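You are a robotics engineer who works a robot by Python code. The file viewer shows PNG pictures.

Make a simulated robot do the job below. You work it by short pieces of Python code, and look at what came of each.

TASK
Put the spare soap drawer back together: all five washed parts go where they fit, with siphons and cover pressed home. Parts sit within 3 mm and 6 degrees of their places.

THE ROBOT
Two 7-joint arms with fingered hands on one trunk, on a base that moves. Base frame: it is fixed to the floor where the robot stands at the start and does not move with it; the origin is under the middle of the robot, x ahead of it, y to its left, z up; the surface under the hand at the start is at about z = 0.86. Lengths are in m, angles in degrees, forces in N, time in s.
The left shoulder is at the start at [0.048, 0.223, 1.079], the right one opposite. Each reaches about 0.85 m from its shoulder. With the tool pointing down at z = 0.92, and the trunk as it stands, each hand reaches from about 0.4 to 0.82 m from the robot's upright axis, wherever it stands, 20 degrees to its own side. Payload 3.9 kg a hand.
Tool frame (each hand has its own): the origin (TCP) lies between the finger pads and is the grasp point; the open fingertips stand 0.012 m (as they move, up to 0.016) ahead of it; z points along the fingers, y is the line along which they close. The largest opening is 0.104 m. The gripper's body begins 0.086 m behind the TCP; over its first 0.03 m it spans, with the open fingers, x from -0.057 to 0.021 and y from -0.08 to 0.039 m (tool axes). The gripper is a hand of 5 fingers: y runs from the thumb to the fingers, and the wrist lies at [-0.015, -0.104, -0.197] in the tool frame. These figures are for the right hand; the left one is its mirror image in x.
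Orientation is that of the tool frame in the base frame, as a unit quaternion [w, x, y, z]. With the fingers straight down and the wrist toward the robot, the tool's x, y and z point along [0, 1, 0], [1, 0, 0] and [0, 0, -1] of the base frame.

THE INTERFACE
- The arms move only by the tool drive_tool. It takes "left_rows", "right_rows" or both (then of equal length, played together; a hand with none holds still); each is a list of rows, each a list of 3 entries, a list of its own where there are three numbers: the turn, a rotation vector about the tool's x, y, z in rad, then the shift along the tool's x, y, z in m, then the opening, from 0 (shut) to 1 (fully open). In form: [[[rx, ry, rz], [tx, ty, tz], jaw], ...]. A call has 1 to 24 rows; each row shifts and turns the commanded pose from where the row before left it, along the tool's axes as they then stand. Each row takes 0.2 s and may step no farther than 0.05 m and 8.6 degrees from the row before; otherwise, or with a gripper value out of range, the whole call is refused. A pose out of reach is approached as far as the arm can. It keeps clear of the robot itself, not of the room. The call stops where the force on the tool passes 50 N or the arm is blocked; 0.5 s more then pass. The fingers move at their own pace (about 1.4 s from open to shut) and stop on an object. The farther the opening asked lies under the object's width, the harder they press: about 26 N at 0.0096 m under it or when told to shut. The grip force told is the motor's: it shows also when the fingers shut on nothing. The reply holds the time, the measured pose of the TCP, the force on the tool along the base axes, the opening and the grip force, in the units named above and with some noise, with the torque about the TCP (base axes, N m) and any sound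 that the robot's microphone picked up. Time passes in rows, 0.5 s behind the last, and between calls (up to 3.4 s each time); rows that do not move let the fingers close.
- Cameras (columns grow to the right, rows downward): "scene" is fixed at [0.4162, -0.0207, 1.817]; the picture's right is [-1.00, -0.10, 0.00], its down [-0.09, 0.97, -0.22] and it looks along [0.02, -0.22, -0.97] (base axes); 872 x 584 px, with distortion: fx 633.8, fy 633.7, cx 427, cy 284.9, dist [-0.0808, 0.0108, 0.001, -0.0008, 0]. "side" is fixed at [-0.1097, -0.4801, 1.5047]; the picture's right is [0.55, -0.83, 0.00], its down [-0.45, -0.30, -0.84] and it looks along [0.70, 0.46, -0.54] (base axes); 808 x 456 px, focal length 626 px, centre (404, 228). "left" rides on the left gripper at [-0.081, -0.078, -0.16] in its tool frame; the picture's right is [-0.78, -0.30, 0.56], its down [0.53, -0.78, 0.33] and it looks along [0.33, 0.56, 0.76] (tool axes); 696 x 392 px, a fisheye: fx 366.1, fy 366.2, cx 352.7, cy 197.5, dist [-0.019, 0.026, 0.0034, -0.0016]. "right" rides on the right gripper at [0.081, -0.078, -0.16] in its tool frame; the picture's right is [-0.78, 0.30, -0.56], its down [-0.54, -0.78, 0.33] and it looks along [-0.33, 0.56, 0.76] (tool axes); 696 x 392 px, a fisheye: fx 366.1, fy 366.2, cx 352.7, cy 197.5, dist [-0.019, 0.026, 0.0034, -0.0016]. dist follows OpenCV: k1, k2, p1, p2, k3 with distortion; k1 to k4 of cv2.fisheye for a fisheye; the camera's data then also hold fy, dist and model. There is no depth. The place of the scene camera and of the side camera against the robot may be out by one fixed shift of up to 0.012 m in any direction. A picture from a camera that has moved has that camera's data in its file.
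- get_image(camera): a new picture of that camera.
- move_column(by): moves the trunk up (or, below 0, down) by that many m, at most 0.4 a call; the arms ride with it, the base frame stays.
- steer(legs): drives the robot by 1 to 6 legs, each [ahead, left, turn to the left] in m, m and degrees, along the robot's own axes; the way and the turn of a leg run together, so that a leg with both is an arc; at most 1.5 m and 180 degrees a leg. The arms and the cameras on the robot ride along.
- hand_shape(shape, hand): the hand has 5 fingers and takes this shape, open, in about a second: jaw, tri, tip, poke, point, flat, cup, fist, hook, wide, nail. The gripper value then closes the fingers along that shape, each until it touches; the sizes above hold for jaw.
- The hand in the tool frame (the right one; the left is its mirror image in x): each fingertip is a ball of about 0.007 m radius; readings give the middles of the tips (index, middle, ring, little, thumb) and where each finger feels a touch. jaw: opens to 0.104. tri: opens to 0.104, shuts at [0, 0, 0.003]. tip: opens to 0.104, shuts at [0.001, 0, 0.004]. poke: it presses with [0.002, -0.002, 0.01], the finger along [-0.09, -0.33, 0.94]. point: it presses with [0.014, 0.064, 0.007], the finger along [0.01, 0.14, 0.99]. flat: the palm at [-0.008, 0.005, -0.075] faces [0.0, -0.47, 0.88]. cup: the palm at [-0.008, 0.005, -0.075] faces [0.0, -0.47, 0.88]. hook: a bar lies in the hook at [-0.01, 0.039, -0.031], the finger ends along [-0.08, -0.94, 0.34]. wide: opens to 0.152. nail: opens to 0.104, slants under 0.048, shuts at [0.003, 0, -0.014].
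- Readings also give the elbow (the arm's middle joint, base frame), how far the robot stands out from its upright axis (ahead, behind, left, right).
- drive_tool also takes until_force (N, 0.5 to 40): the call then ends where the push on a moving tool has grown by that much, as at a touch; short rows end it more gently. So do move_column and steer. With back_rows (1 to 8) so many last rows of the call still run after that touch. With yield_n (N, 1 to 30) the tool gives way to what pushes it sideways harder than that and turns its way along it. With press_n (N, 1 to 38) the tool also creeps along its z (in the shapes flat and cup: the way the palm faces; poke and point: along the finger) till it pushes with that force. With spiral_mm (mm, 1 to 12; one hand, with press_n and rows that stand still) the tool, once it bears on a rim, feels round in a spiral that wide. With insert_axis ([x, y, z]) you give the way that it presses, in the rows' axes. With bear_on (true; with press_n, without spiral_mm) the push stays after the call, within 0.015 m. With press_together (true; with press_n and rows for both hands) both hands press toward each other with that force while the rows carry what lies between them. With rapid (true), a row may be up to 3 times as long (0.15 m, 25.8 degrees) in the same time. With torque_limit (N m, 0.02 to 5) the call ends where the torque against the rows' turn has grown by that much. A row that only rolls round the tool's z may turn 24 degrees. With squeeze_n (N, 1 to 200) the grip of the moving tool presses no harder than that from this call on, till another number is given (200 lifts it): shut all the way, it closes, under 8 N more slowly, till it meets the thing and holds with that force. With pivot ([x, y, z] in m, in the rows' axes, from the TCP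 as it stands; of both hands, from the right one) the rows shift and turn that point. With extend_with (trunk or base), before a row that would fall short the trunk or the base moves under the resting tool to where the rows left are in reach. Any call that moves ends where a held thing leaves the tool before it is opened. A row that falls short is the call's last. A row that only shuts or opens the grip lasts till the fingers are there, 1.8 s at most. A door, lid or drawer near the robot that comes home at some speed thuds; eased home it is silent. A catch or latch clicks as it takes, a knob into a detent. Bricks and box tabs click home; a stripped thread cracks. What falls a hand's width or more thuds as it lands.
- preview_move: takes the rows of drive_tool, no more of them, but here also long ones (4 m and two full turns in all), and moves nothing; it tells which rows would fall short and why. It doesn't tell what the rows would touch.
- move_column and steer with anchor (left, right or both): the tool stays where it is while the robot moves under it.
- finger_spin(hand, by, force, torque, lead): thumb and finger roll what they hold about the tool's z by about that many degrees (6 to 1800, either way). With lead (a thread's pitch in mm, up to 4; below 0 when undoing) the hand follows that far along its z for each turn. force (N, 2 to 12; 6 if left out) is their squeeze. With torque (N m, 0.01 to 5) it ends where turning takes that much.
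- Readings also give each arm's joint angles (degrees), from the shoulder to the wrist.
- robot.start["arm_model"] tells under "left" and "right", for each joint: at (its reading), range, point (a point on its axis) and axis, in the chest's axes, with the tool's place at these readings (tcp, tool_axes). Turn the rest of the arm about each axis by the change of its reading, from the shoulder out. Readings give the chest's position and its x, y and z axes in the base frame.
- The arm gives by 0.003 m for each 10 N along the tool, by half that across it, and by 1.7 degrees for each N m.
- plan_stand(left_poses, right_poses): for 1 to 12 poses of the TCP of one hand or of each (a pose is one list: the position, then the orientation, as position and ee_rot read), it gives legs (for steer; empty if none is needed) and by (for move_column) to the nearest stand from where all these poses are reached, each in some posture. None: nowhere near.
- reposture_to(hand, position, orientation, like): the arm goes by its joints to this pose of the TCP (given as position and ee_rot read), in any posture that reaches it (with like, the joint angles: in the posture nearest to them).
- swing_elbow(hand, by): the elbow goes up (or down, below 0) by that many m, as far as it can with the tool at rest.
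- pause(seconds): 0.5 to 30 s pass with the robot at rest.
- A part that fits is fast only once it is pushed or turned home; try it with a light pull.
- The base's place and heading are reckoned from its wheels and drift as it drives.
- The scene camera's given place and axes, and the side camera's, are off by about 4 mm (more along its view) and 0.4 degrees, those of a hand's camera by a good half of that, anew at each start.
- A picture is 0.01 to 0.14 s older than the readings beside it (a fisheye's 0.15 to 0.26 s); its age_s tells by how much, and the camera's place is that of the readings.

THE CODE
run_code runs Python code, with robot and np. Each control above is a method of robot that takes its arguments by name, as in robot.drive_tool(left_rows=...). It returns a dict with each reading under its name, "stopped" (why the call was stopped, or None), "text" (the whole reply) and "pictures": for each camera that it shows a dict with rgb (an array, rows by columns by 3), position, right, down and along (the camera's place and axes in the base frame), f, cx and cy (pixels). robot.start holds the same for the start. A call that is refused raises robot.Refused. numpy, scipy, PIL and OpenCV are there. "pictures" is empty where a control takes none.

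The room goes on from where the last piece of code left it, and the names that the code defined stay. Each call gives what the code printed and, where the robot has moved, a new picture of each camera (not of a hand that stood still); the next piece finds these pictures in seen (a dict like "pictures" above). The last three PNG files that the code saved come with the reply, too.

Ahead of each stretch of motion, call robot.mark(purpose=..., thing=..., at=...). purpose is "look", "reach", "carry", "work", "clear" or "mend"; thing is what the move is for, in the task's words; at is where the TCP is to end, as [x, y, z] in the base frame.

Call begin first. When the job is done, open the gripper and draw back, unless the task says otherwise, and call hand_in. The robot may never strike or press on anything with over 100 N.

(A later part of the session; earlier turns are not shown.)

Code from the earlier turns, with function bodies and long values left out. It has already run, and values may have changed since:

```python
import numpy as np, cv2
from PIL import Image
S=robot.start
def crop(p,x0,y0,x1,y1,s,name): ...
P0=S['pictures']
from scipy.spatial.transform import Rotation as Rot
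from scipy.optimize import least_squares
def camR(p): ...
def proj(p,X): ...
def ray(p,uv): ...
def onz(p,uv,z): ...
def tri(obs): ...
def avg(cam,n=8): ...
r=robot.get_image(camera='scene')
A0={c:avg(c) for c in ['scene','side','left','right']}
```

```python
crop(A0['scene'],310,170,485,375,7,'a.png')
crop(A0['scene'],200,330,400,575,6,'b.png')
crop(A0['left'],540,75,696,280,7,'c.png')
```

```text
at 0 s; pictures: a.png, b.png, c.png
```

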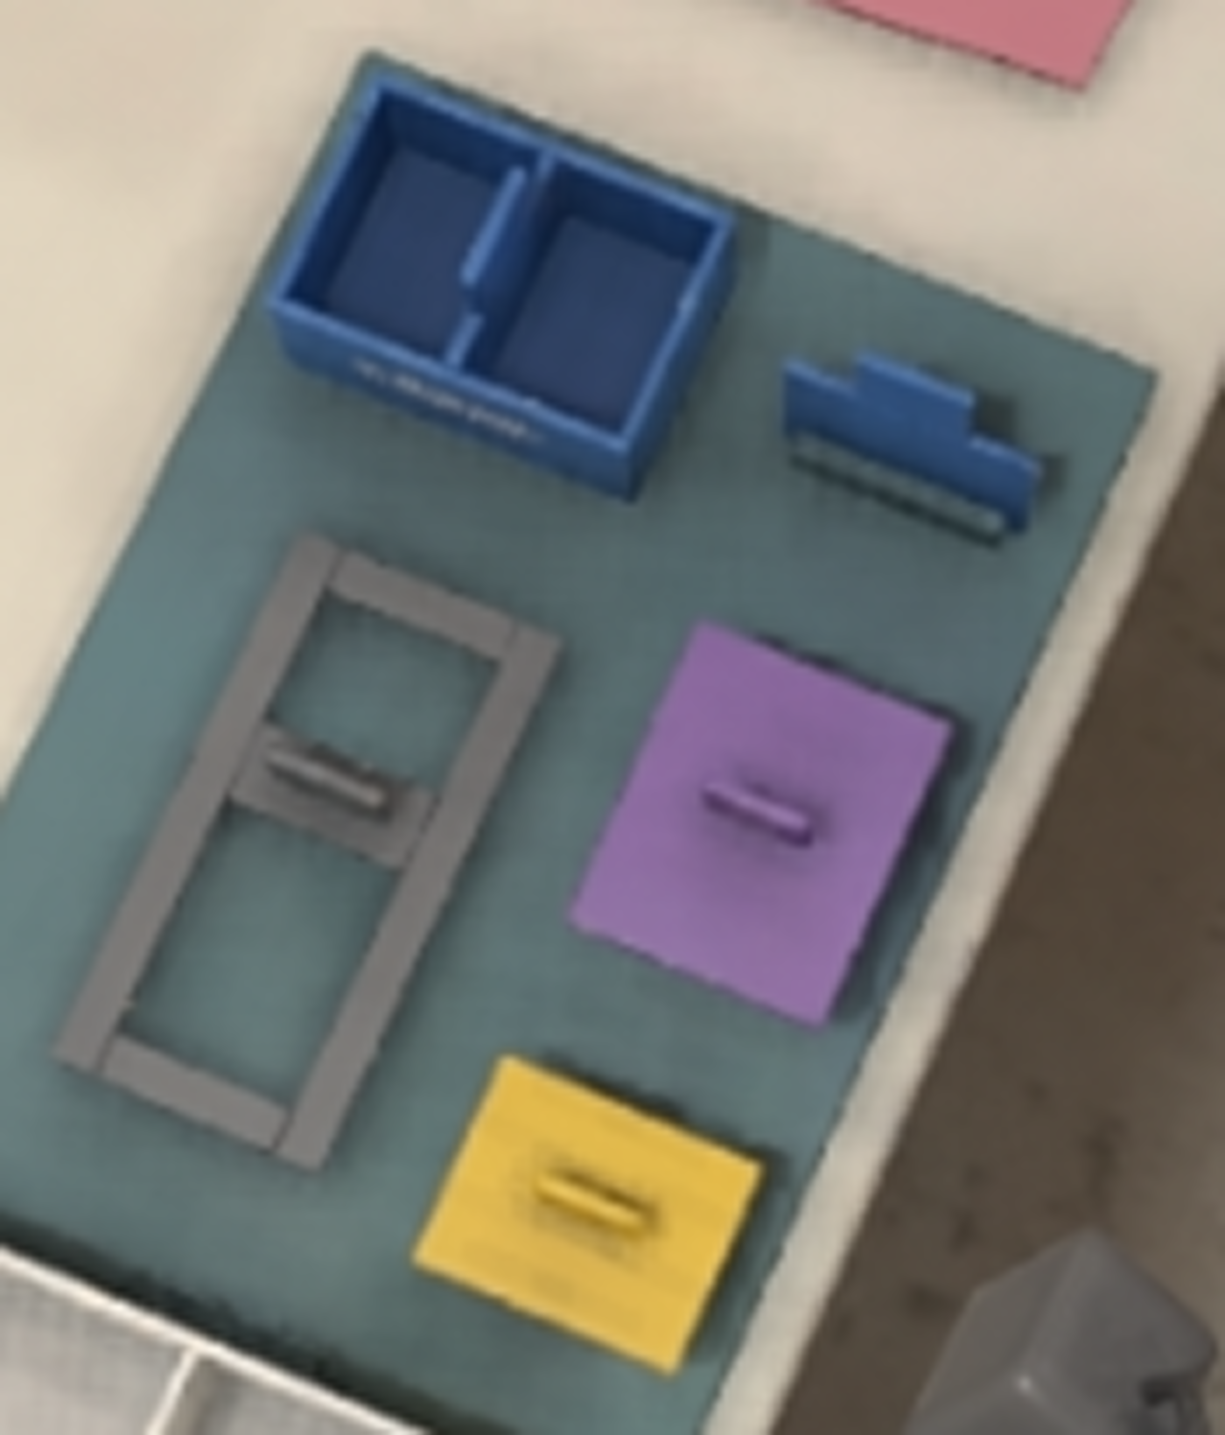

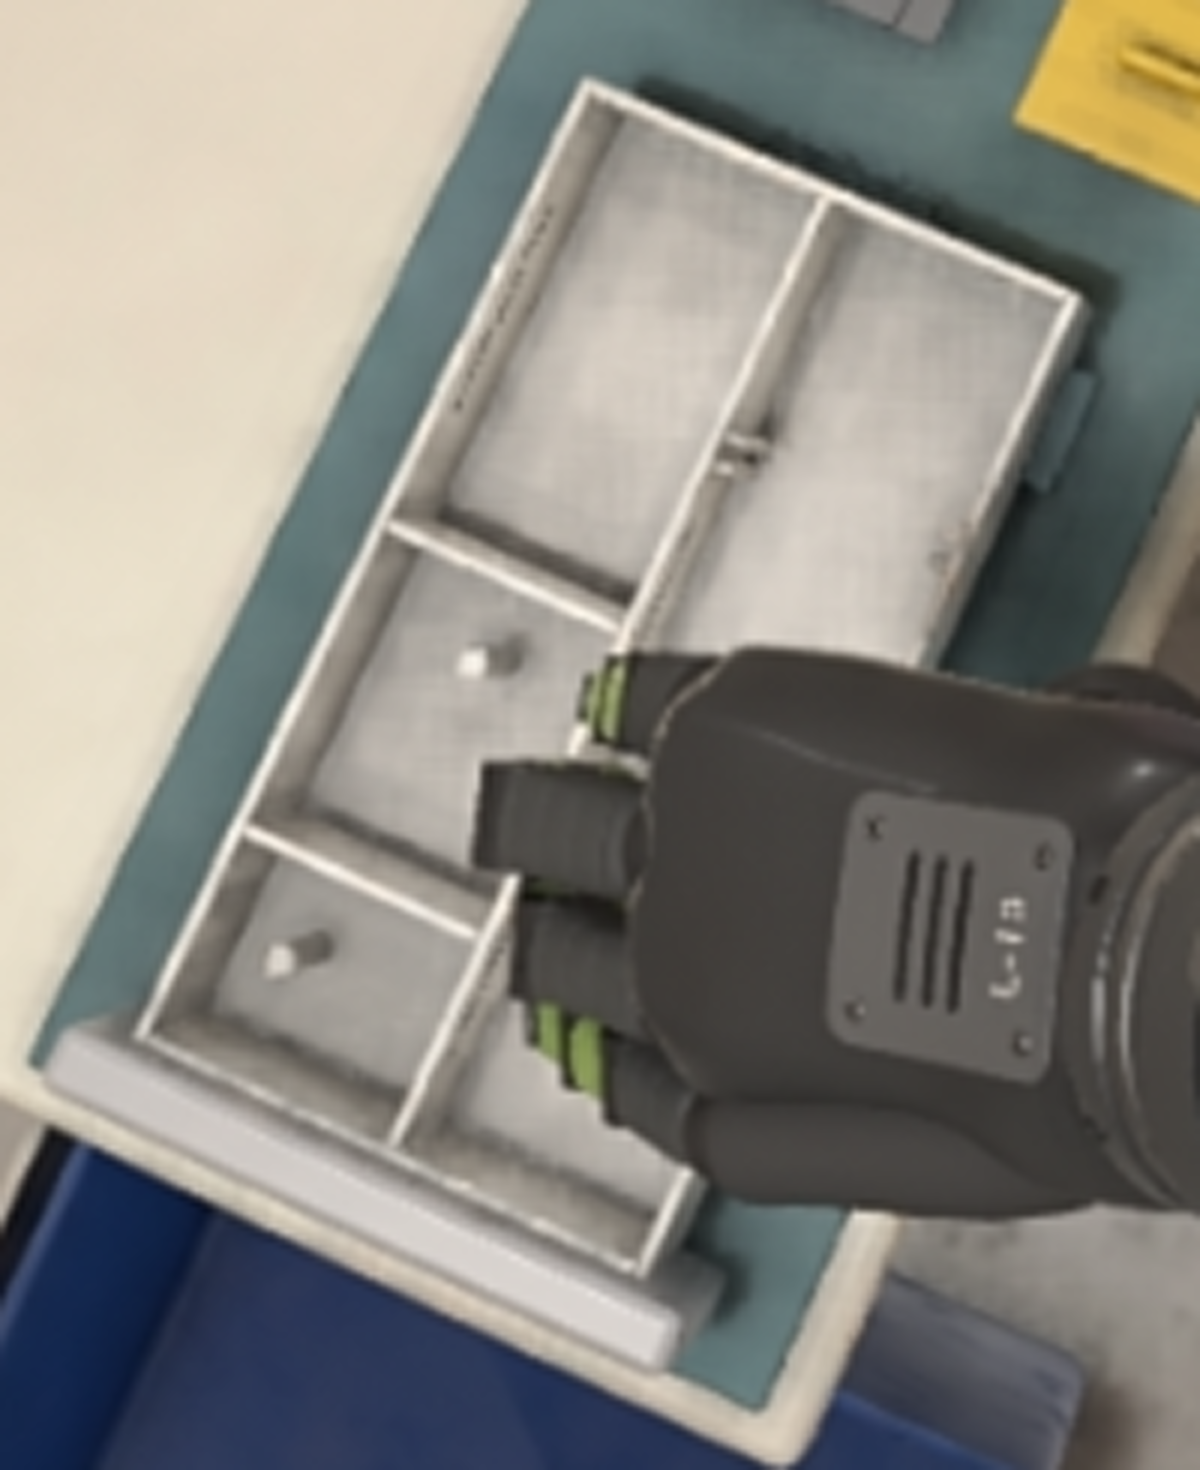

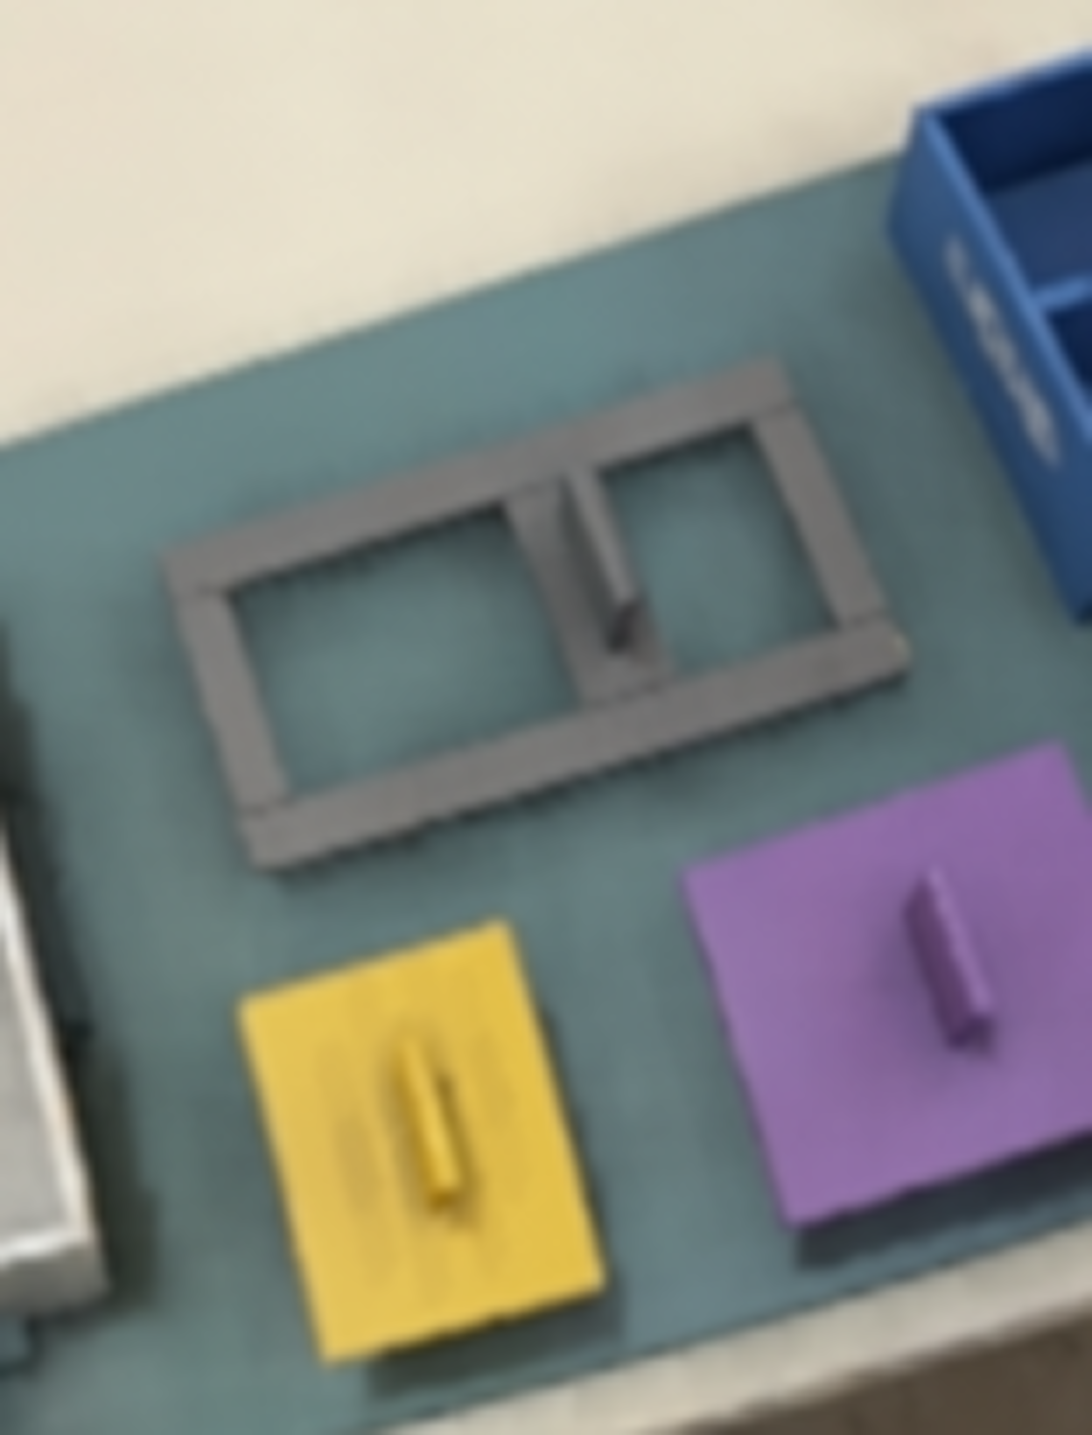

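```python
def cv(pt,x0,y0,s): return np.array([(pt[0]+.5)/s-.5+x0,(pt[1]+.5)/s-.5+y0])
OB={}
def add(cam,x0,y0,s,d):
    for k,v in d.items(): OB.setdefault(k,{})[cam]=cv(v,x0,y0,s)
add('scene',200,330,6,dict(dFB=(588,88),dMB=(828,195),dNB=(1075,298),dFpw=(388,524),dFpy=(243,828),dFF=(143,1035),dMF=(393,1148),dNF=(640,1272),dMpw=(625,632),dMpy=(478,938),postP=(472,663),postY=(280,962),mNF=(762,1412)))
add('side',290,180,8,dict(dFB=(1390,655),dMB=(1147,773),dNB=(897,908),dFpw=(1022,410),dFpy=(805,266),dFF=(675,175),dMF=(450,267),dNF=(203,365),dMpw=(808,517),dMpy=(590,362),postP=(850,462),postY=(677,290),mNF=(20,565)))
add('left',330,70,4,dict(dFB=(778,316),dMB=(835,513),dNB=(887,722),dFpw=(447,428),dFpy=(237,497),dFF=(113,530),dMF=(122,700),dNF=(128,890),dMpw=(472,605),dMpy=(252,667),postP=(409,545),postY=(190,573),mNF=(143,1008)))
add('right',0,0,5,dict(dFB=(692,212),dMB=(508,298),dNB=(324,402),dMpw=(358,66),postP=(413,15),mNB=(822,1358),mFB=(1298,930),
  yNF=(297,570),yFF=(472,457),yFB=(557,572),yNB=(380,695),pNF=(446,787),pFF=(620,665),pFB=(769,855),pNB=(597,990),cNF=(583,495),cFF=(748,402),cFB=(985,708),cNB=(828,815),bNF=(920,875),bFF=(1143,707),bFB=(1273,858),bNB=(1055,1040)))
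add('scene',310,170,7,dict(yFB=(505,1053),yNB=(765,1165),yNF=(677,1375),yFF=(412,1258),pFB=(700,620),pNB=(953,725),pNF=(822,1028),pFF=(570,918),cFB=(308,532),cNB=(563,638),cNF=(318,1172),cFF=(55,1055),bFB=(378,72),bNB=(735,215),bNF=(632,455),bFF=(272,303),mFB=(368,50),mNB=(1158,372),
  vF=(787,362),vN=(1040,466),vtF=(862,353),vtN=(972,398),ytF=(540,1185),ytN=(648,1222),ptF=(705,792),ptN=(810,832),ctF=(272,755),ctN=(385,798),btB=(520,170),btF=(467,283)))
add('side',390,280,6,dict(yNF=(73,238),yFF=(255,132),yFB=(385,230),yNB=(202,345),pNF=(292,415),pFF=(478,307),pFB=(700,462),pNB=(512,592),cNF=(375,200),cFF=(553,100),cFB=(930,365),cNB=(748,478),bNF=(882,470),bFF=(1127,305),bFB=(1338,445),bNB=(1090,620),mFB=(1410,590),mNB=(832,1050),
  vF=(920,590),vN=(728,722),vtF=(882,552),vtN=(797,608),ytF=(265,145),ytN=(191,186),ptF=(530,348),ptN=(457,388),ctF=(722,222),ctN=(645,265),btB=(1174,412),btF=(1078,350)))
add('left',540,75,7,dict(yFF=(240,1002),yFB=(507,920),yNB=(605,1280),yNF=(325,1358),pFF=(683,875),pFB=(1060,742),pNF=(790,1218),cFF=(160,555),cFB=(775,355),cNB=(912,660),cNF=(258,865),bFF=(918,108),ytF=(408,1040),ytN=(447,1192),ptF=(933,872),ptN=(987,1012),ctF=(578,470),ctN=(632,600)))
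add('right',0,0,5,dict(vF=(928,1012),vN=(750,1152),vtN=(815,1092),vtF=(893,1025),ytF=(455,507),ytN=(387,548),ptF=(638,758),ptN=(570,803),ctF=(843,570),ctN=(772,615),btF=(1093,795),btB=(1155,868)))
def adj(p,d):
    q=dict(p); R=Rot.from_rotvec(d[3:]).as_matrix(); q['position']=p['position']+d[:3]
    for k in ['right','down','along']: q[k]=R@p[k]
    return q
cams=['scene','side','left','right']; names=list(OB)
X0=np.array([tri([(A0[c],uv) for c,uv in OB[n].items()])[0] for n in names])
sig={'scene':(.008,.007),'side':(.008,.007),'left':(.002,.004),'right':(.002,.004)}
def res(x):
    r=[]; C={c:adj(A0[c],x[6*i:6*i+6]) for i,c in enumerate(cams)}; X=x[24:].reshape(-1,3)
    for c in cams:
        idx=[j for j,n in enumerate(names) if c in OB[n]]
        r.append(((proj(C[c],X[idx])-np.array([OB[names[j]][c] for j in idx]))/.5).ravel())
    for i,c in enumerate(cams): r+= [x[6*i:6*i+3]/sig[c][0],x[6*i+3:6*i+6]/sig[c][1]]
    return np.concatenate(r)
s=least_squares(res,np.r_[np.zeros(24),X0.ravel()],loss='soft_l1')
print(np.std(s.fun)*.5)
np.set_printoptions(precision=4,suppress=True,linewidth=150)
print(s.x[:24].reshape(4,6))
C0={c:adj(A0[c],s.x[6*i:6*i+6]) for i,c in enumerate(cams)}
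XP=dict(zip(names,s.x[24:].reshape(-1,3)))
d=(XP['dFB']-XP['dFF'])+(XP['dNB']-XP['dNF']); print('dir back',np.degrees(np.arctan2(d[1],d[0])))
ev=-d/np.linalg.norm(d); ev[2]=0; eu=np.array([ev[1],-ev[0],0]); O=XP['dNB'].copy(); O[2]=0
for n in names: print(n,XP[n],np.round(1000*np.array([(XP[n]-O)@eu,(XP[n]-O)@ev,XP[n][2]]),1))
```

```text
0.28541614658648573
[[-0.0039  0.0017 -0.0049  0.005   0.0005  0.0014]
 [-0.0039  0.0042 -0.0047 -0.0001  0.0009 -0.0038]
 [ 0.0002  0.0005  0.0013  0.0012 -0.0004  0.0005]
 [ 0.0003 -0.0009 -0.0006 -0.0054  0.0013  0.0003]]
dir back -107.65257011990542
dFB [ 0.6062 -0.1135  0.9181] [125.4   0.9 918.1]
dMB [ 0.5451 -0.0941  0.9191] [ 61.3   0.9 919.1]
dNB [ 0.4864 -0.0764  0.918 ] [  0.   0. 918.]
dFpw [ 0.6378 -0.0081  0.9195] [123.5 111.  919.5]
dFpy [0.6612 0.0639 0.9186] [124.  186.7 918.6]
dFF [0.6781 0.1112 0.9183] [125.7 236.9 918.3]
dMF [0.6176 0.1292 0.9192] [ 62.7 235.7 919.2]
dNF [0.5582 0.1504 0.9179] [ -0.3 237.9 917.9]
dMpw [0.5818 0.0104 0.9173] [ 64.6 111.6 917.3]
dMpy [0.6046 0.0822 0.9177] [ 64.5 186.9 917.7]
postP [0.6167 0.0219 0.907 ] [ 94.3 133.2 907. ]
postY [0.6521 0.0935 0.9077] [106.3 212.1 907.7]
mNF [0.5351 0.1887 0.8646] [-34.1 267.4 864.6]
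mNB [ 0.3678 -0.3357  0.8666] [ -34.4 -283.   866.6]
mFB [ 0.553  -0.3944  0.867 ] [ 159.9 -282.8  867. ]
yNF [ 0.4505 -0.1     0.9043] [-27.1 -33.4 904.3]
yFF [ 0.5058 -0.1174  0.907 ] [ 30.9 -33.2 907. ]
yFB [ 0.492  -0.1615  0.9074] [ 31.1 -79.4 907.4]
yNB [ 0.4367 -0.1443  0.9041] [-26.8 -79.8 904.1]
pNF [ 0.4278 -0.1744  0.9045] [ -26.1 -111.1  904.5]
pFF [ 0.4822 -0.1916  0.9045] [  30.9 -111.   904.5]
pFB [ 0.4615 -0.2574  0.9077] [  31.2 -180.   907.7]
pNB [ 0.4066 -0.2405  0.9062] [ -26.3 -180.6  906.2]
cNF [ 0.5319 -0.1377  0.8761] [ 62.  -44.7 876.1]
cFF [ 0.5906 -0.1567  0.8768] [123.6 -45.  876.8]
cFB [ 0.5516 -0.2777  0.8761] [ 123.2 -172.1  876.1]
cNB [ 0.4927 -0.2586  0.8778] [  61.2 -171.7  877.8]
bNF [ 0.48   -0.2928  0.9091] [  59.5 -208.1  909.1]
bFF [ 0.5606 -0.3182  0.909 ] [ 144.  -207.9  909. ]
bFB [ 0.5444 -0.3731  0.9079] [ 145.2 -265.2  907.9]
bNB [ 0.4627 -0.3468  0.9099] [  59.4 -264.9  909.9]
vF [ 0.4487 -0.3147  0.9124] [  36.3 -238.5  912.4]
vN [ 0.393  -0.2963  0.9134] [ -22.4 -237.9  913.4]
vtF [ 0.4323 -0.3103  0.9353] [  19.3 -239.3  935.3]
vtN [ 0.408  -0.3027  0.936 ] [  -6.1 -239.4  936. ]
ytF [ 0.4811 -0.1334  0.9271] [ 12.2 -55.9 927.1]
ytN [ 0.4593 -0.1268  0.9273] [-10.6 -56.3 927.3]
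ptF [ 0.4554 -0.2177  0.9257] [  13.3 -144.   925.7]
ptN [ 0.4338 -0.2111  0.9278] [  -9.3 -144.3  927.8]
ctF [ 0.5495 -0.2225  0.8971] [ 104.4 -120.1  897.1]
ctN [ 0.5245 -0.2148  0.8979] [  78.3 -120.3  897.9]
btB [ 0.5083 -0.345   0.9317] [ 102.3 -249.3  931.7]
btF [ 0.5169 -0.3203  0.9299] [ 103.  -223.2  929.9]
at 0 s; pictures: none, as the robot has not moved
```

```python
def uvz(X): 
    X=np.atleast_2d(X); return np.round(1000*np.c_[(X-O)@eu,(X-O)@ev,X[:,2]],1)
def W(u,v,z): return O+eu*u/1000+ev*v/1000+np.array([0,0,z/1000])
for nm,pt in dict(ytube=(268,312),ptube=(545,590)).items():
    print(nm,uvz(onz(C0['side'],cv(pt,390,280,6),0.866)))
print('cross wall', uvz(tri([(C0['side'],cv((686,498),290,180,8)),(C0['left'],cv((383,655),330,70,4)),(C0['right'],cv((302,35),0,0,5))])[0]))
print('rib far', uvz(tri([(C0['side'],cv((927,642),290,180,8)),(C0['left'],cv((627,585),330,70,4)),(C0['right'],cv((403,172),0,0,5)),(C0['scene'],cv((727,455),200,330,6))])[0]))
print('rib near', uvz(tri([(C0['side'],cv((705,755),290,180,8)),(C0['left'],cv((660,775),330,70,4)),(C0['right'],cv((243,262),0,0,5)),(C0['scene'],cv((940,560),200,330,6))])[0]))
crop(A0['side'],395,295,515,395,12,'a.png')
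crop(A0['left'],340,135,565,310,7,'b.png')
crop(A0['side'],495,320,625,435,12,'c.png')
```

```text
ytube [[ 20.7 -50.5 866. ]]
ptube [[   8.7 -159.2  866. ]]
cross wall [[ 60.9 147.5 904.2]]
rib far [[ 59.2  65.2 914.3]]
rib near [[  4.4  66.6 909.7]]
at 0 s; pictures: a.png, b.png, c.png
```

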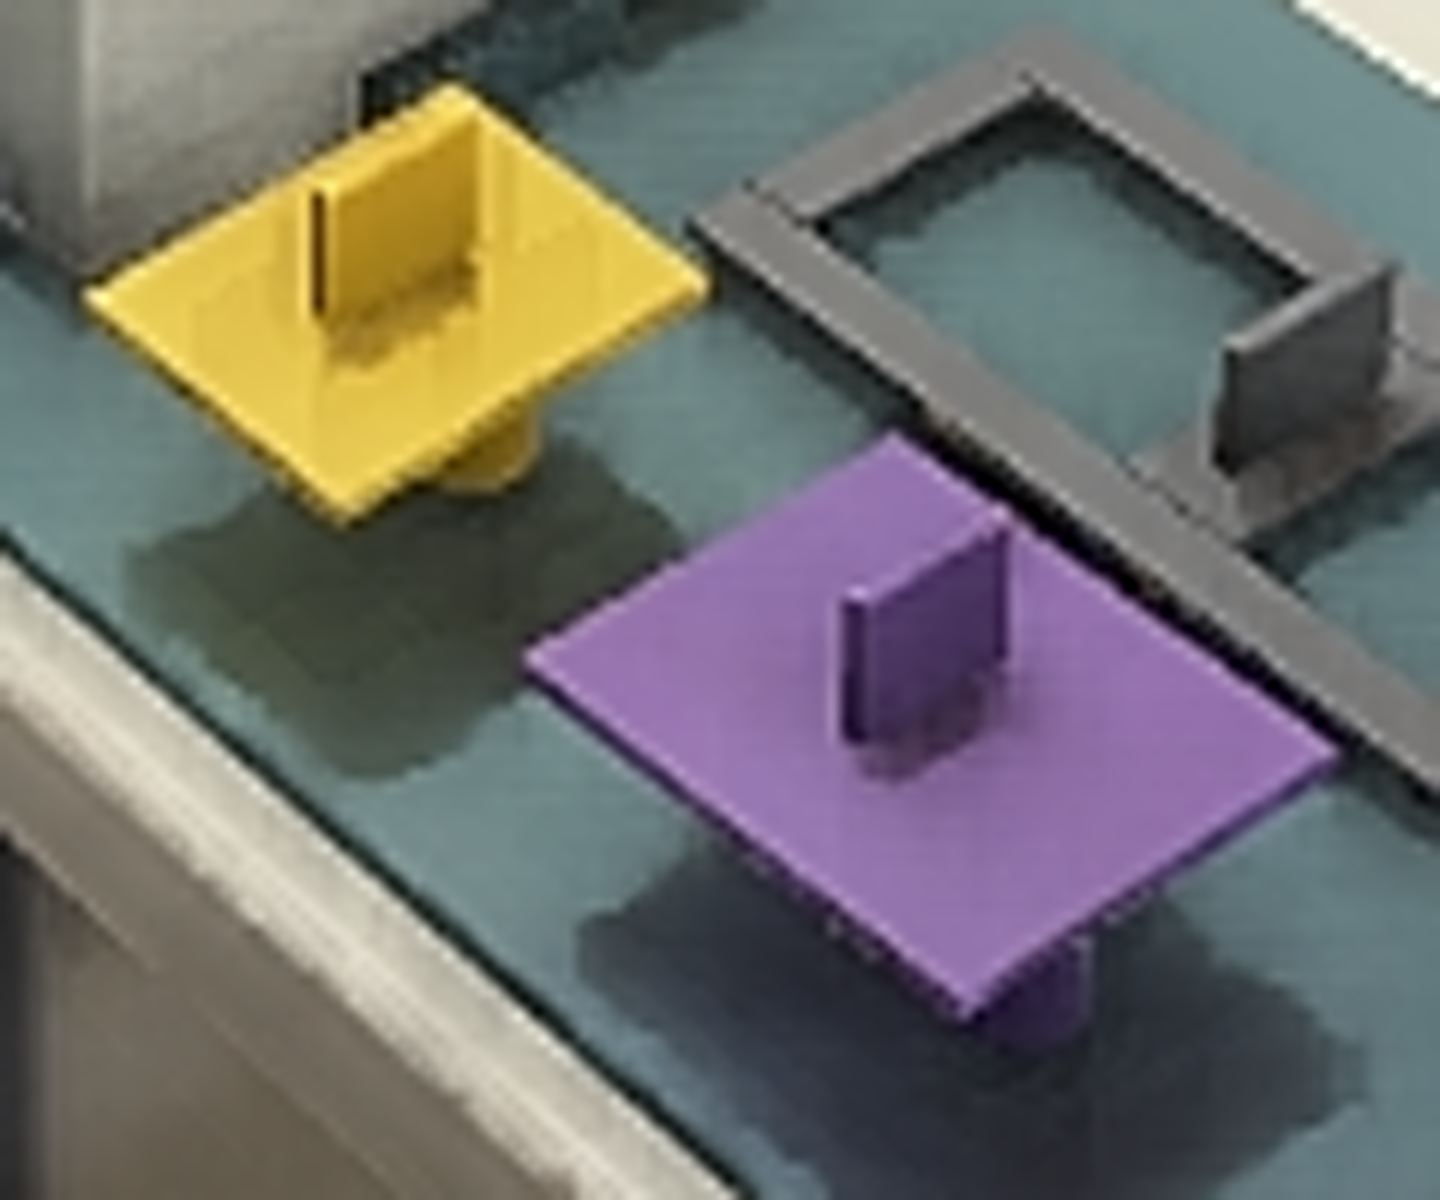

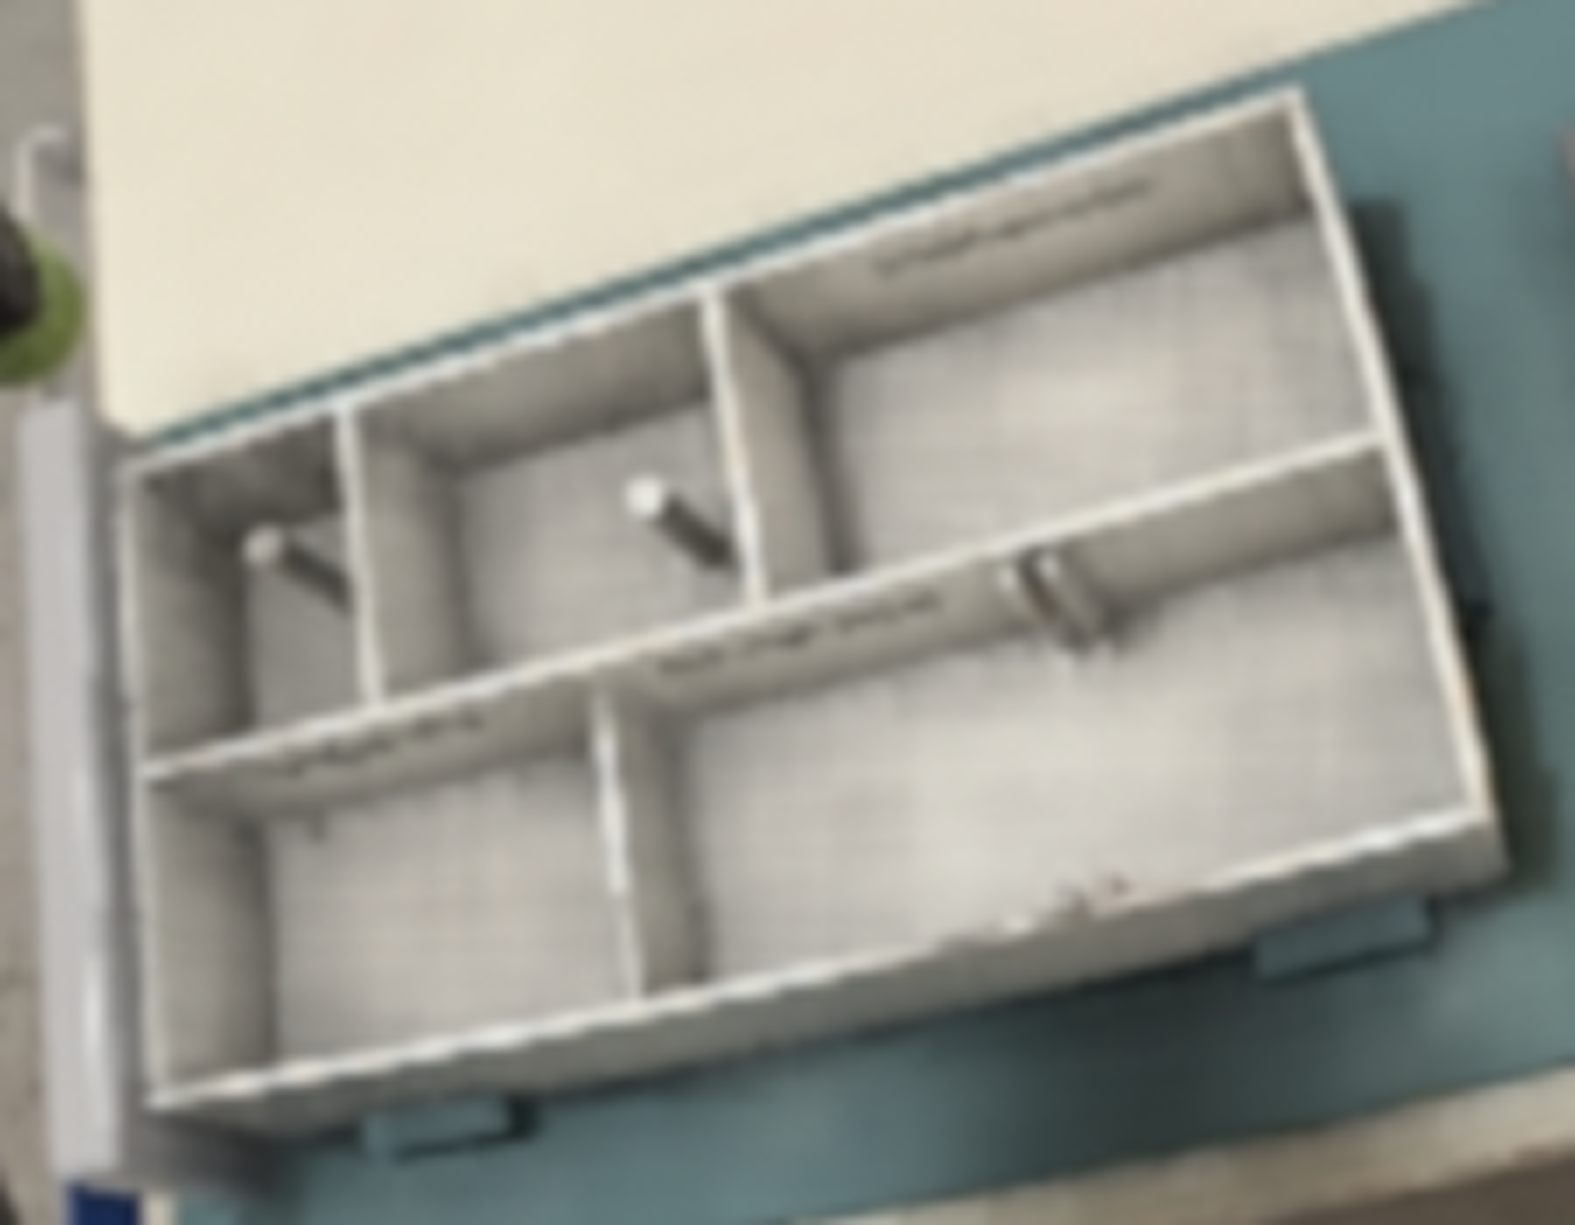

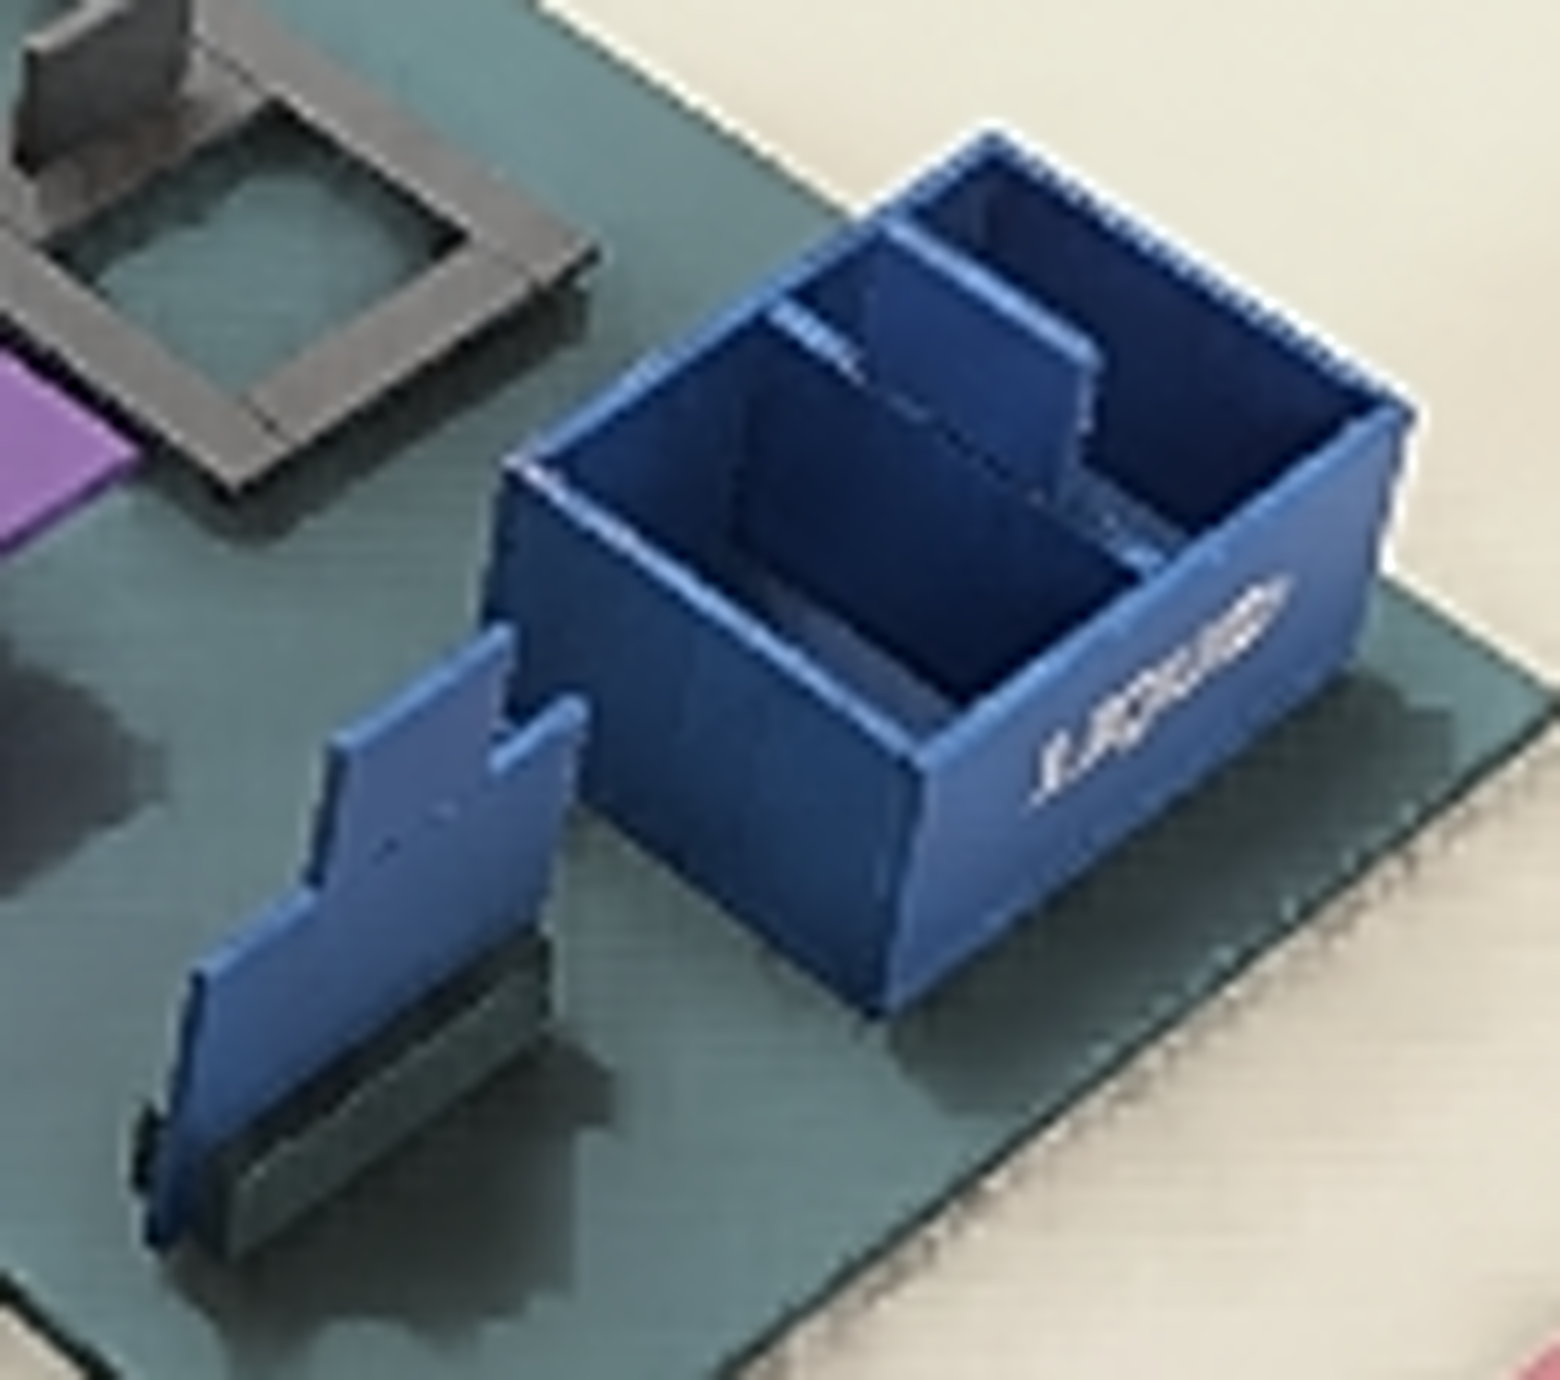

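```python
def Rq(q): return Rot.from_quat([q[1],q[2],q[3],q[0]]).as_matrix()
def qR(R): q=Rot.from_matrix(R).as_quat(); return [float(q[3]),float(q[0]),float(q[1]),float(q[2])]
def Rpsi(psi):
    a=np.radians(psi); y=np.array([np.cos(a),np.sin(a),0]); z=np.array([0,0,-1.]); return np.c_[np.cross(y,z),y,z]
def mkrows(p0,R0,poses):
    rows=[]; p,R=np.array(p0,float),R0
    for (q,Q,j) in poses:
        rows.append([Rot.from_matrix(R.T@Q).as_rotvec().tolist(),(R.T@(np.array(q)-p)).tolist(),float(j)]); p,R=np.array(q,float),Q
    return rows
PV=72.35
def prev(hand,seq,shift=(0,0,0),st=S):
    poses=[(W(*a)-np.array(shift),Rpsi(ps),.3) for a,ps in seq]
    r=robot.preview_move(**{hand+'_rows':mkrows(st[hand+'_position'],Rq(st[hand+'_ee_rot']),poses)})
    return r
L=PV-180
tests={'L yellow':('left',[((2,-56,980),L),((2,-56,917),L),((2,-56,990),L),((94,212,990),L),((94,212,920),L)]),
'L purple':('left',[((2,-146,980),L),((2,-146,917),L),((2,-146,990),L),((94,149,990),L),((94,149,920),L)]),
'L cover':('left',[((92,-120,980),L),((92,-120,888),L),((92,-120,970),L),((94,30,970),L+90),((94,187,970),PV),((94,187,930),PV)]),
'R yellow':('right',[((2,-56,980),PV),((2,-56,917),PV),((2,-56,990),PV),((94,212,990),PV),((94,212,920),PV)]),
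'R cover':('right',[((92,-120,980),L),((92,-120,888),L),((92,-120,970),L),((94,30,970),L+90),((94,187,970),PV),((94,187,930),PV)]),
'R cup':('right',[((102,-236,980),PV-90),((102,-236,920),PV-90),((102,-236,990),PV-90),((31,192,990),PV),((31,192,922),PV)]),
'R div':('right',[((7,-239,980),PV),((7,-239,925),PV),((7,-239,990),PV),((31,66,990),PV),((31,66,928),PV)])}
for k,(h,sq) in tests.items():
    print(k,prev(h,sq)['text'],'\n')
```

```text
L yellow left hand would fall short: row 4, 5 (row 4: the arm is stretched; short by 0.031 m and 0.0 degrees; the last pose is in reach with the trunk moved by -0.05 m; with extend_with the robot looks for a place from which the rows are in reach)
left fingertips at the last pose, as now bent (base frame): [[0.616, 0.045, 0.919], [0.632, 0.039, 0.918], [0.648, 0.032, 0.922], [0.663, 0.031, 0.941], [0.658, 0.154, 0.92]] 

L purple left hand would fall short: row 4 (row 4: the arm is stretched; short by 0.004 m and 0.0 degrees; another posture of the arm reaches the last pose; with extend_with the robot looks for a place from which the rows are in reach)
left fingertips at the last pose, as now bent (base frame): [[0.597, -0.015, 0.919], [0.613, -0.021, 0.918], [0.629, -0.028, 0.922], [0.644, -0.029, 0.941], [0.638, 0.094, 0.92]] 

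L cover left hand would fall short: row 1, 2, 3 (row 1: joint 2 at its end (1 is at the shoulder); short by 0.014 m and 5.0 degrees; another posture of the arm reaches the last pose; with extend_with the robot looks for a place from which the rows are in reach)
left fingertips at the last pose, as now bent (base frame): [[0.655, 0.128, 0.929], [0.64, 0.134, 0.928], [0.624, 0.14, 0.932], [0.608, 0.142, 0.951], [0.614, 0.018, 0.93]] 

R yellow every row is in reach
right fingertips at the last pose, as now bent (base frame): [[0.652, 0.155, 0.916], [0.669, 0.151, 0.915], [0.685, 0.146, 0.92], [0.698, 0.14, 0.939], [0.622, 0.042, 0.918]] 

R cover every row is in reach
right fingertips at the last pose, as now bent (base frame): [[0.644, 0.132, 0.926], [0.661, 0.128, 0.926], [0.677, 0.122, 0.93], [0.691, 0.116, 0.949], [0.615, 0.018, 0.928]] 

R cup right hand would fall short: row 4, 5 (row 4: the arm would meet the other arm; short by 0.049 m and 10.0 degrees; the last pose is in reach with the trunk moved by 0.05 m; with extend_with the robot looks for a place from which the rows are in reach)
right fingertips at the last pose, as now bent (base frame): [[0.586, 0.156, 0.918], [0.603, 0.151, 0.917], [0.619, 0.146, 0.921], [0.632, 0.14, 0.94], [0.556, 0.042, 0.919]] 

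R div every row is in reach
right fingertips at the last pose, as now bent (base frame): [[0.548, 0.035, 0.925], [0.564, 0.031, 0.924], [0.58, 0.026, 0.928], [0.594, 0.02, 0.947], [0.518, -0.078, 0.926]]
at 0 s; pictures: scene, side
```

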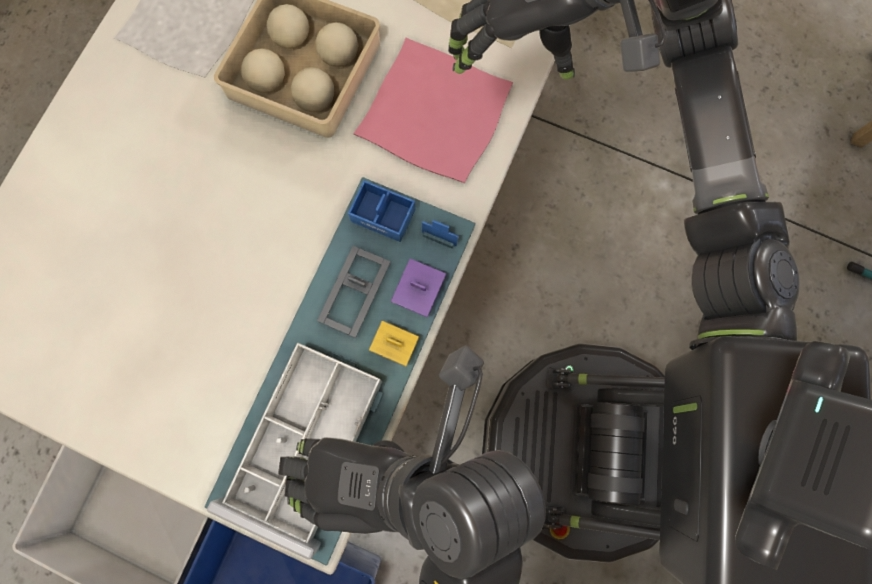

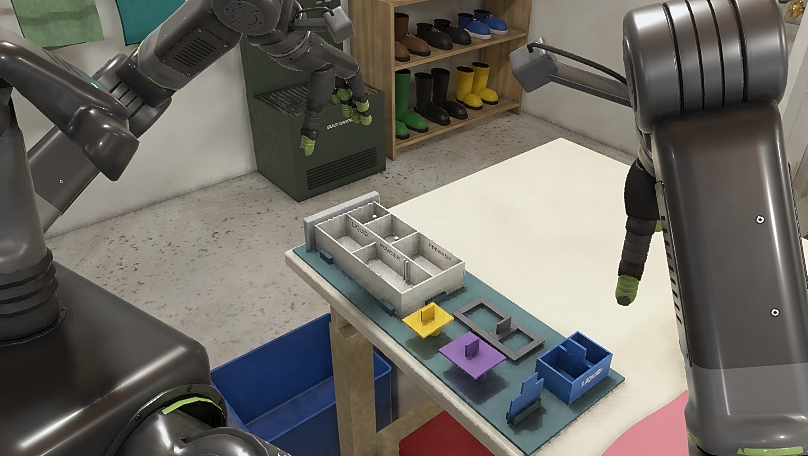

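```python
robot.mark(purpose='reach',thing='liquid cup',at=W(102,-236,922).tolist())
r=robot.hand_shape(shape='tri',hand='right'); print(r['text'])
ST=r
CAMT={'right':(np.array([.081,-.078,-.16]),np.array([[-0.78,0.30,-0.56],[-0.54,-0.78,0.33],[-0.33,0.56,0.76]])),
      'left':(np.array([-.081,-.078,-.16]),np.array([[-0.78,-0.30,0.56],[0.53,-0.78,0.33],[0.33,0.56,0.76]]))}
def fakecam(h,p,R):
    q=dict(A0[h]); q['position']=np.array(p)+R@CAMT[h][0]
    for k,v in zip(['right','down','along'],CAMT[h][1]): q[k]=R@v
    return q
for p,ps in [((.48,.26,1.03),-50),((.48,.26,1.03),-35),((.46,.27,1.05),-25)]:
    q=fakecam('left',p,Rpsi(ps)); print(p,ps,uvz(q['position']),np.round(proj(q,[XP[n] for n in ['dFF','dNF','dFB','dNB','postY','postP']])).tolist())
```

```text
time_s: 0.9
left_position: [0.4791, 0.0204, 1.1523]
left_ee_rot: [-0.002, 0.707, 0.708, 0.0]
left_ft_force: [-0.1, -0.1, 0.2]
left_ft_torque: [0.01, -0.02, 0.03]
left_width: 0.1035
left_finger_force: 0.1
left_shape: jaw
left_fingertips: [[-0.006, 0.0575, 0.0029], [0.0111, 0.0584, 0.0041], [0.0286, 0.0604, -0.0005], [0.0429, 0.0565, -0.0191], [-0.0003, -0.0583, 0.002]]
left_joint angles: [114.5, 14.4, -59.1, 92.8, 69.9, -115.2, 68.6]
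left_elbow: [0.3514, 0.2872, 1.1869]
right_position: [0.3588, -0.4114, 1.1929]
right_ee_rot: [-0.002, 0.707, 0.707, 0.0]
right_ft_force: [-0.2, -0.3, 0.0]
right_ft_torque: [0.0, -0.01, 0.02]
right_width: 0.1022
right_finger_force: 0.1
right_shape: tri
right_fingertips: [[0.0094, 0.058, 0.0025], [-0.0082, 0.0582, 0.0035], [-0.0241, -0.0077, -0.0513], [-0.0363, -0.0089, -0.0553], [0.0003, -0.0596, 0.002]]
right_joint angles: [125.8, 74.8, -56.3, 102.9, 93.6, -115.2, 28.2]
right_elbow: [0.131, -0.5361, 1.1364]
trunk travel left (down, up): [-0.2, 0.191]
robot x, y, heading: [-0.0008, 0.0001, -0.1]
stands out: [0.555, 0.415, 0.358, 0.606]
chest position: [0.0089, -0.0022, 1.0833]
chest axes: [[0.9912, 0.0002, -0.1324], [0.0, 1.0, 0.0018], [0.1324, -0.0018, 0.9912]]
(0.48, 0.26, 1.03) -50 [[-217.4  291.9 1190. ]] [[311.0, 127.0], [388.0, 159.0], [403.0, -16.0], [485.0, -14.0], [337.0, 117.0], [377.0, 66.0]]
(0.48, 0.26, 1.03) -35 [[-206.7  264.5 1190. ]] [[351.0, 91.0], [420.0, 144.0], [474.0, -39.0], [559.0, -17.0], [379.0, 86.0], [430.0, 41.0]]
(0.46, 0.27, 1.05) -25 [[-217.9  251.7 1210. ]] [[384.0, 70.0], [441.0, 132.0], [519.0, -41.0], [598.0, -4.0], [411.0, 70.0], [465.0, 33.0]]
at 1 s; pictures: scene, side
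```

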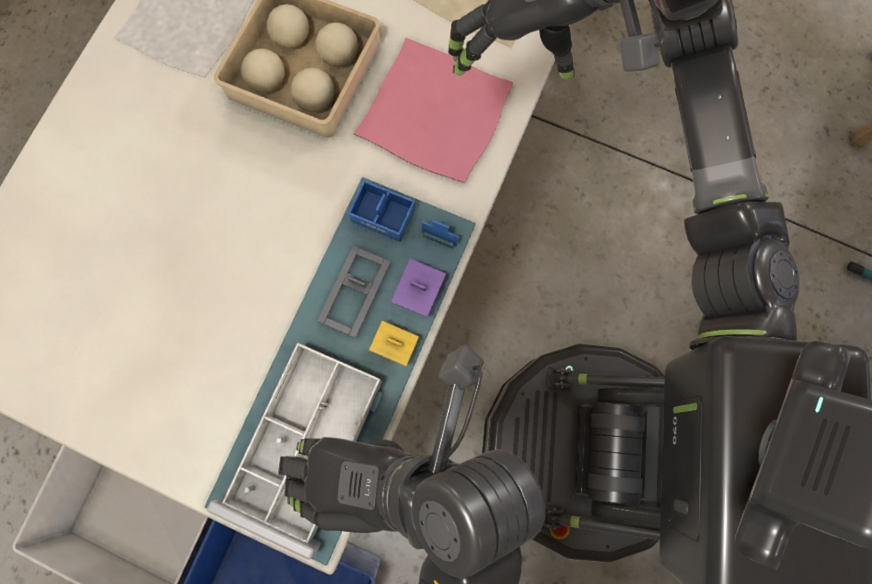

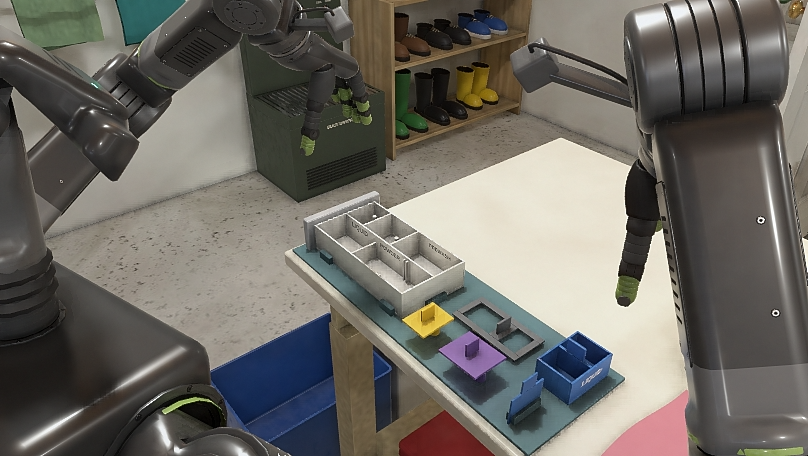

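```python
def Rt(psi,tx=0,ty=0): return Rpsi(psi)@Rot.from_rotvec(np.radians([tx,ty,0])).as_matrix()
for p,ps,tx in [((.48,.26,1.05),-50,-20),((.47,.26,1.06),-40,-20),((.46,.25,1.07),-35,-15),((.47,.26,1.05),-35,-25)]:
    R=Rt(ps,tx); q=fakecam('left',p,R); print(p,ps,tx,R[:,2],uvz(q['position']),np.round(proj(q,[XP[n] for n in ['dFF','dNF','dFB','dNB','postY','postP']])).tolist())
    print(robot.preview_move(left_rows=mkrows(ST['left_position'],Rq(ST['left_ee_rot']),[(p,R,1)]))['text'])
```

```text
(0.48, 0.26, 1.05) -50 -20 [ 0.2198 -0.262  -0.9397] [[-259.6  318.7 1173.7]] [[368.0, 192.0], [433.0, 221.0], [464.0, 69.0], [534.0, 67.0], [393.0, 186.0], [434.0, 141.0]]
every row is in reach
left fingertips at the last pose, as now bent (base frame): [[0.51, 0.215, 1.068], [0.524, 0.225, 1.068], [0.537, 0.236, 1.072], [0.542, 0.253, 1.089], [0.444, 0.303, 1.029]]
(0.47, 0.26, 1.06) -40 -20 [ 0.262  -0.2198 -0.9397] [[-266.9  289.3 1183.7]] [[394.0, 176.0], [451.0, 216.0], [502.0, 59.0], [572.0, 68.0], [419.0, 171.0], [464.0, 131.0]]
every row is in reach
left fingertips at the last pose, as now bent (base frame): [[0.508, 0.221, 1.078], [0.52, 0.233, 1.078], [0.53, 0.246, 1.082], [0.533, 0.264, 1.098], [0.427, 0.296, 1.039]]
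(0.46, 0.25, 1.07) -35 -15 [ 0.212  -0.1485 -0.9659] [[-259.8  260.5 1204.4]] [[391.0, 159.0], [445.0, 208.0], [506.0, 43.0], [577.0, 62.0], [416.0, 156.0], [463.0, 117.0]]
every row is in reach
left fingertips at the last pose, as now bent (base frame): [[0.502, 0.214, 1.083], [0.513, 0.227, 1.083], [0.523, 0.241, 1.087], [0.525, 0.258, 1.104], [0.413, 0.284, 1.054]]
(0.47, 0.26, 1.05) -35 -25 [ 0.3462 -0.2424 -0.9063] [[-273.8  279.5 1162. ]] [[415.0, 177.0], [465.0, 220.0], [533.0, 65.0], [602.0, 76.0], [440.0, 174.0], [488.0, 136.0]]
every row is in reach
left fingertips at the last pose, as now bent (base frame): [[0.51, 0.225, 1.073], [0.521, 0.238, 1.072], [0.53, 0.253, 1.077], [0.529, 0.271, 1.092], [0.426, 0.291, 1.024]]
at 1 s; pictures: scene, side
```

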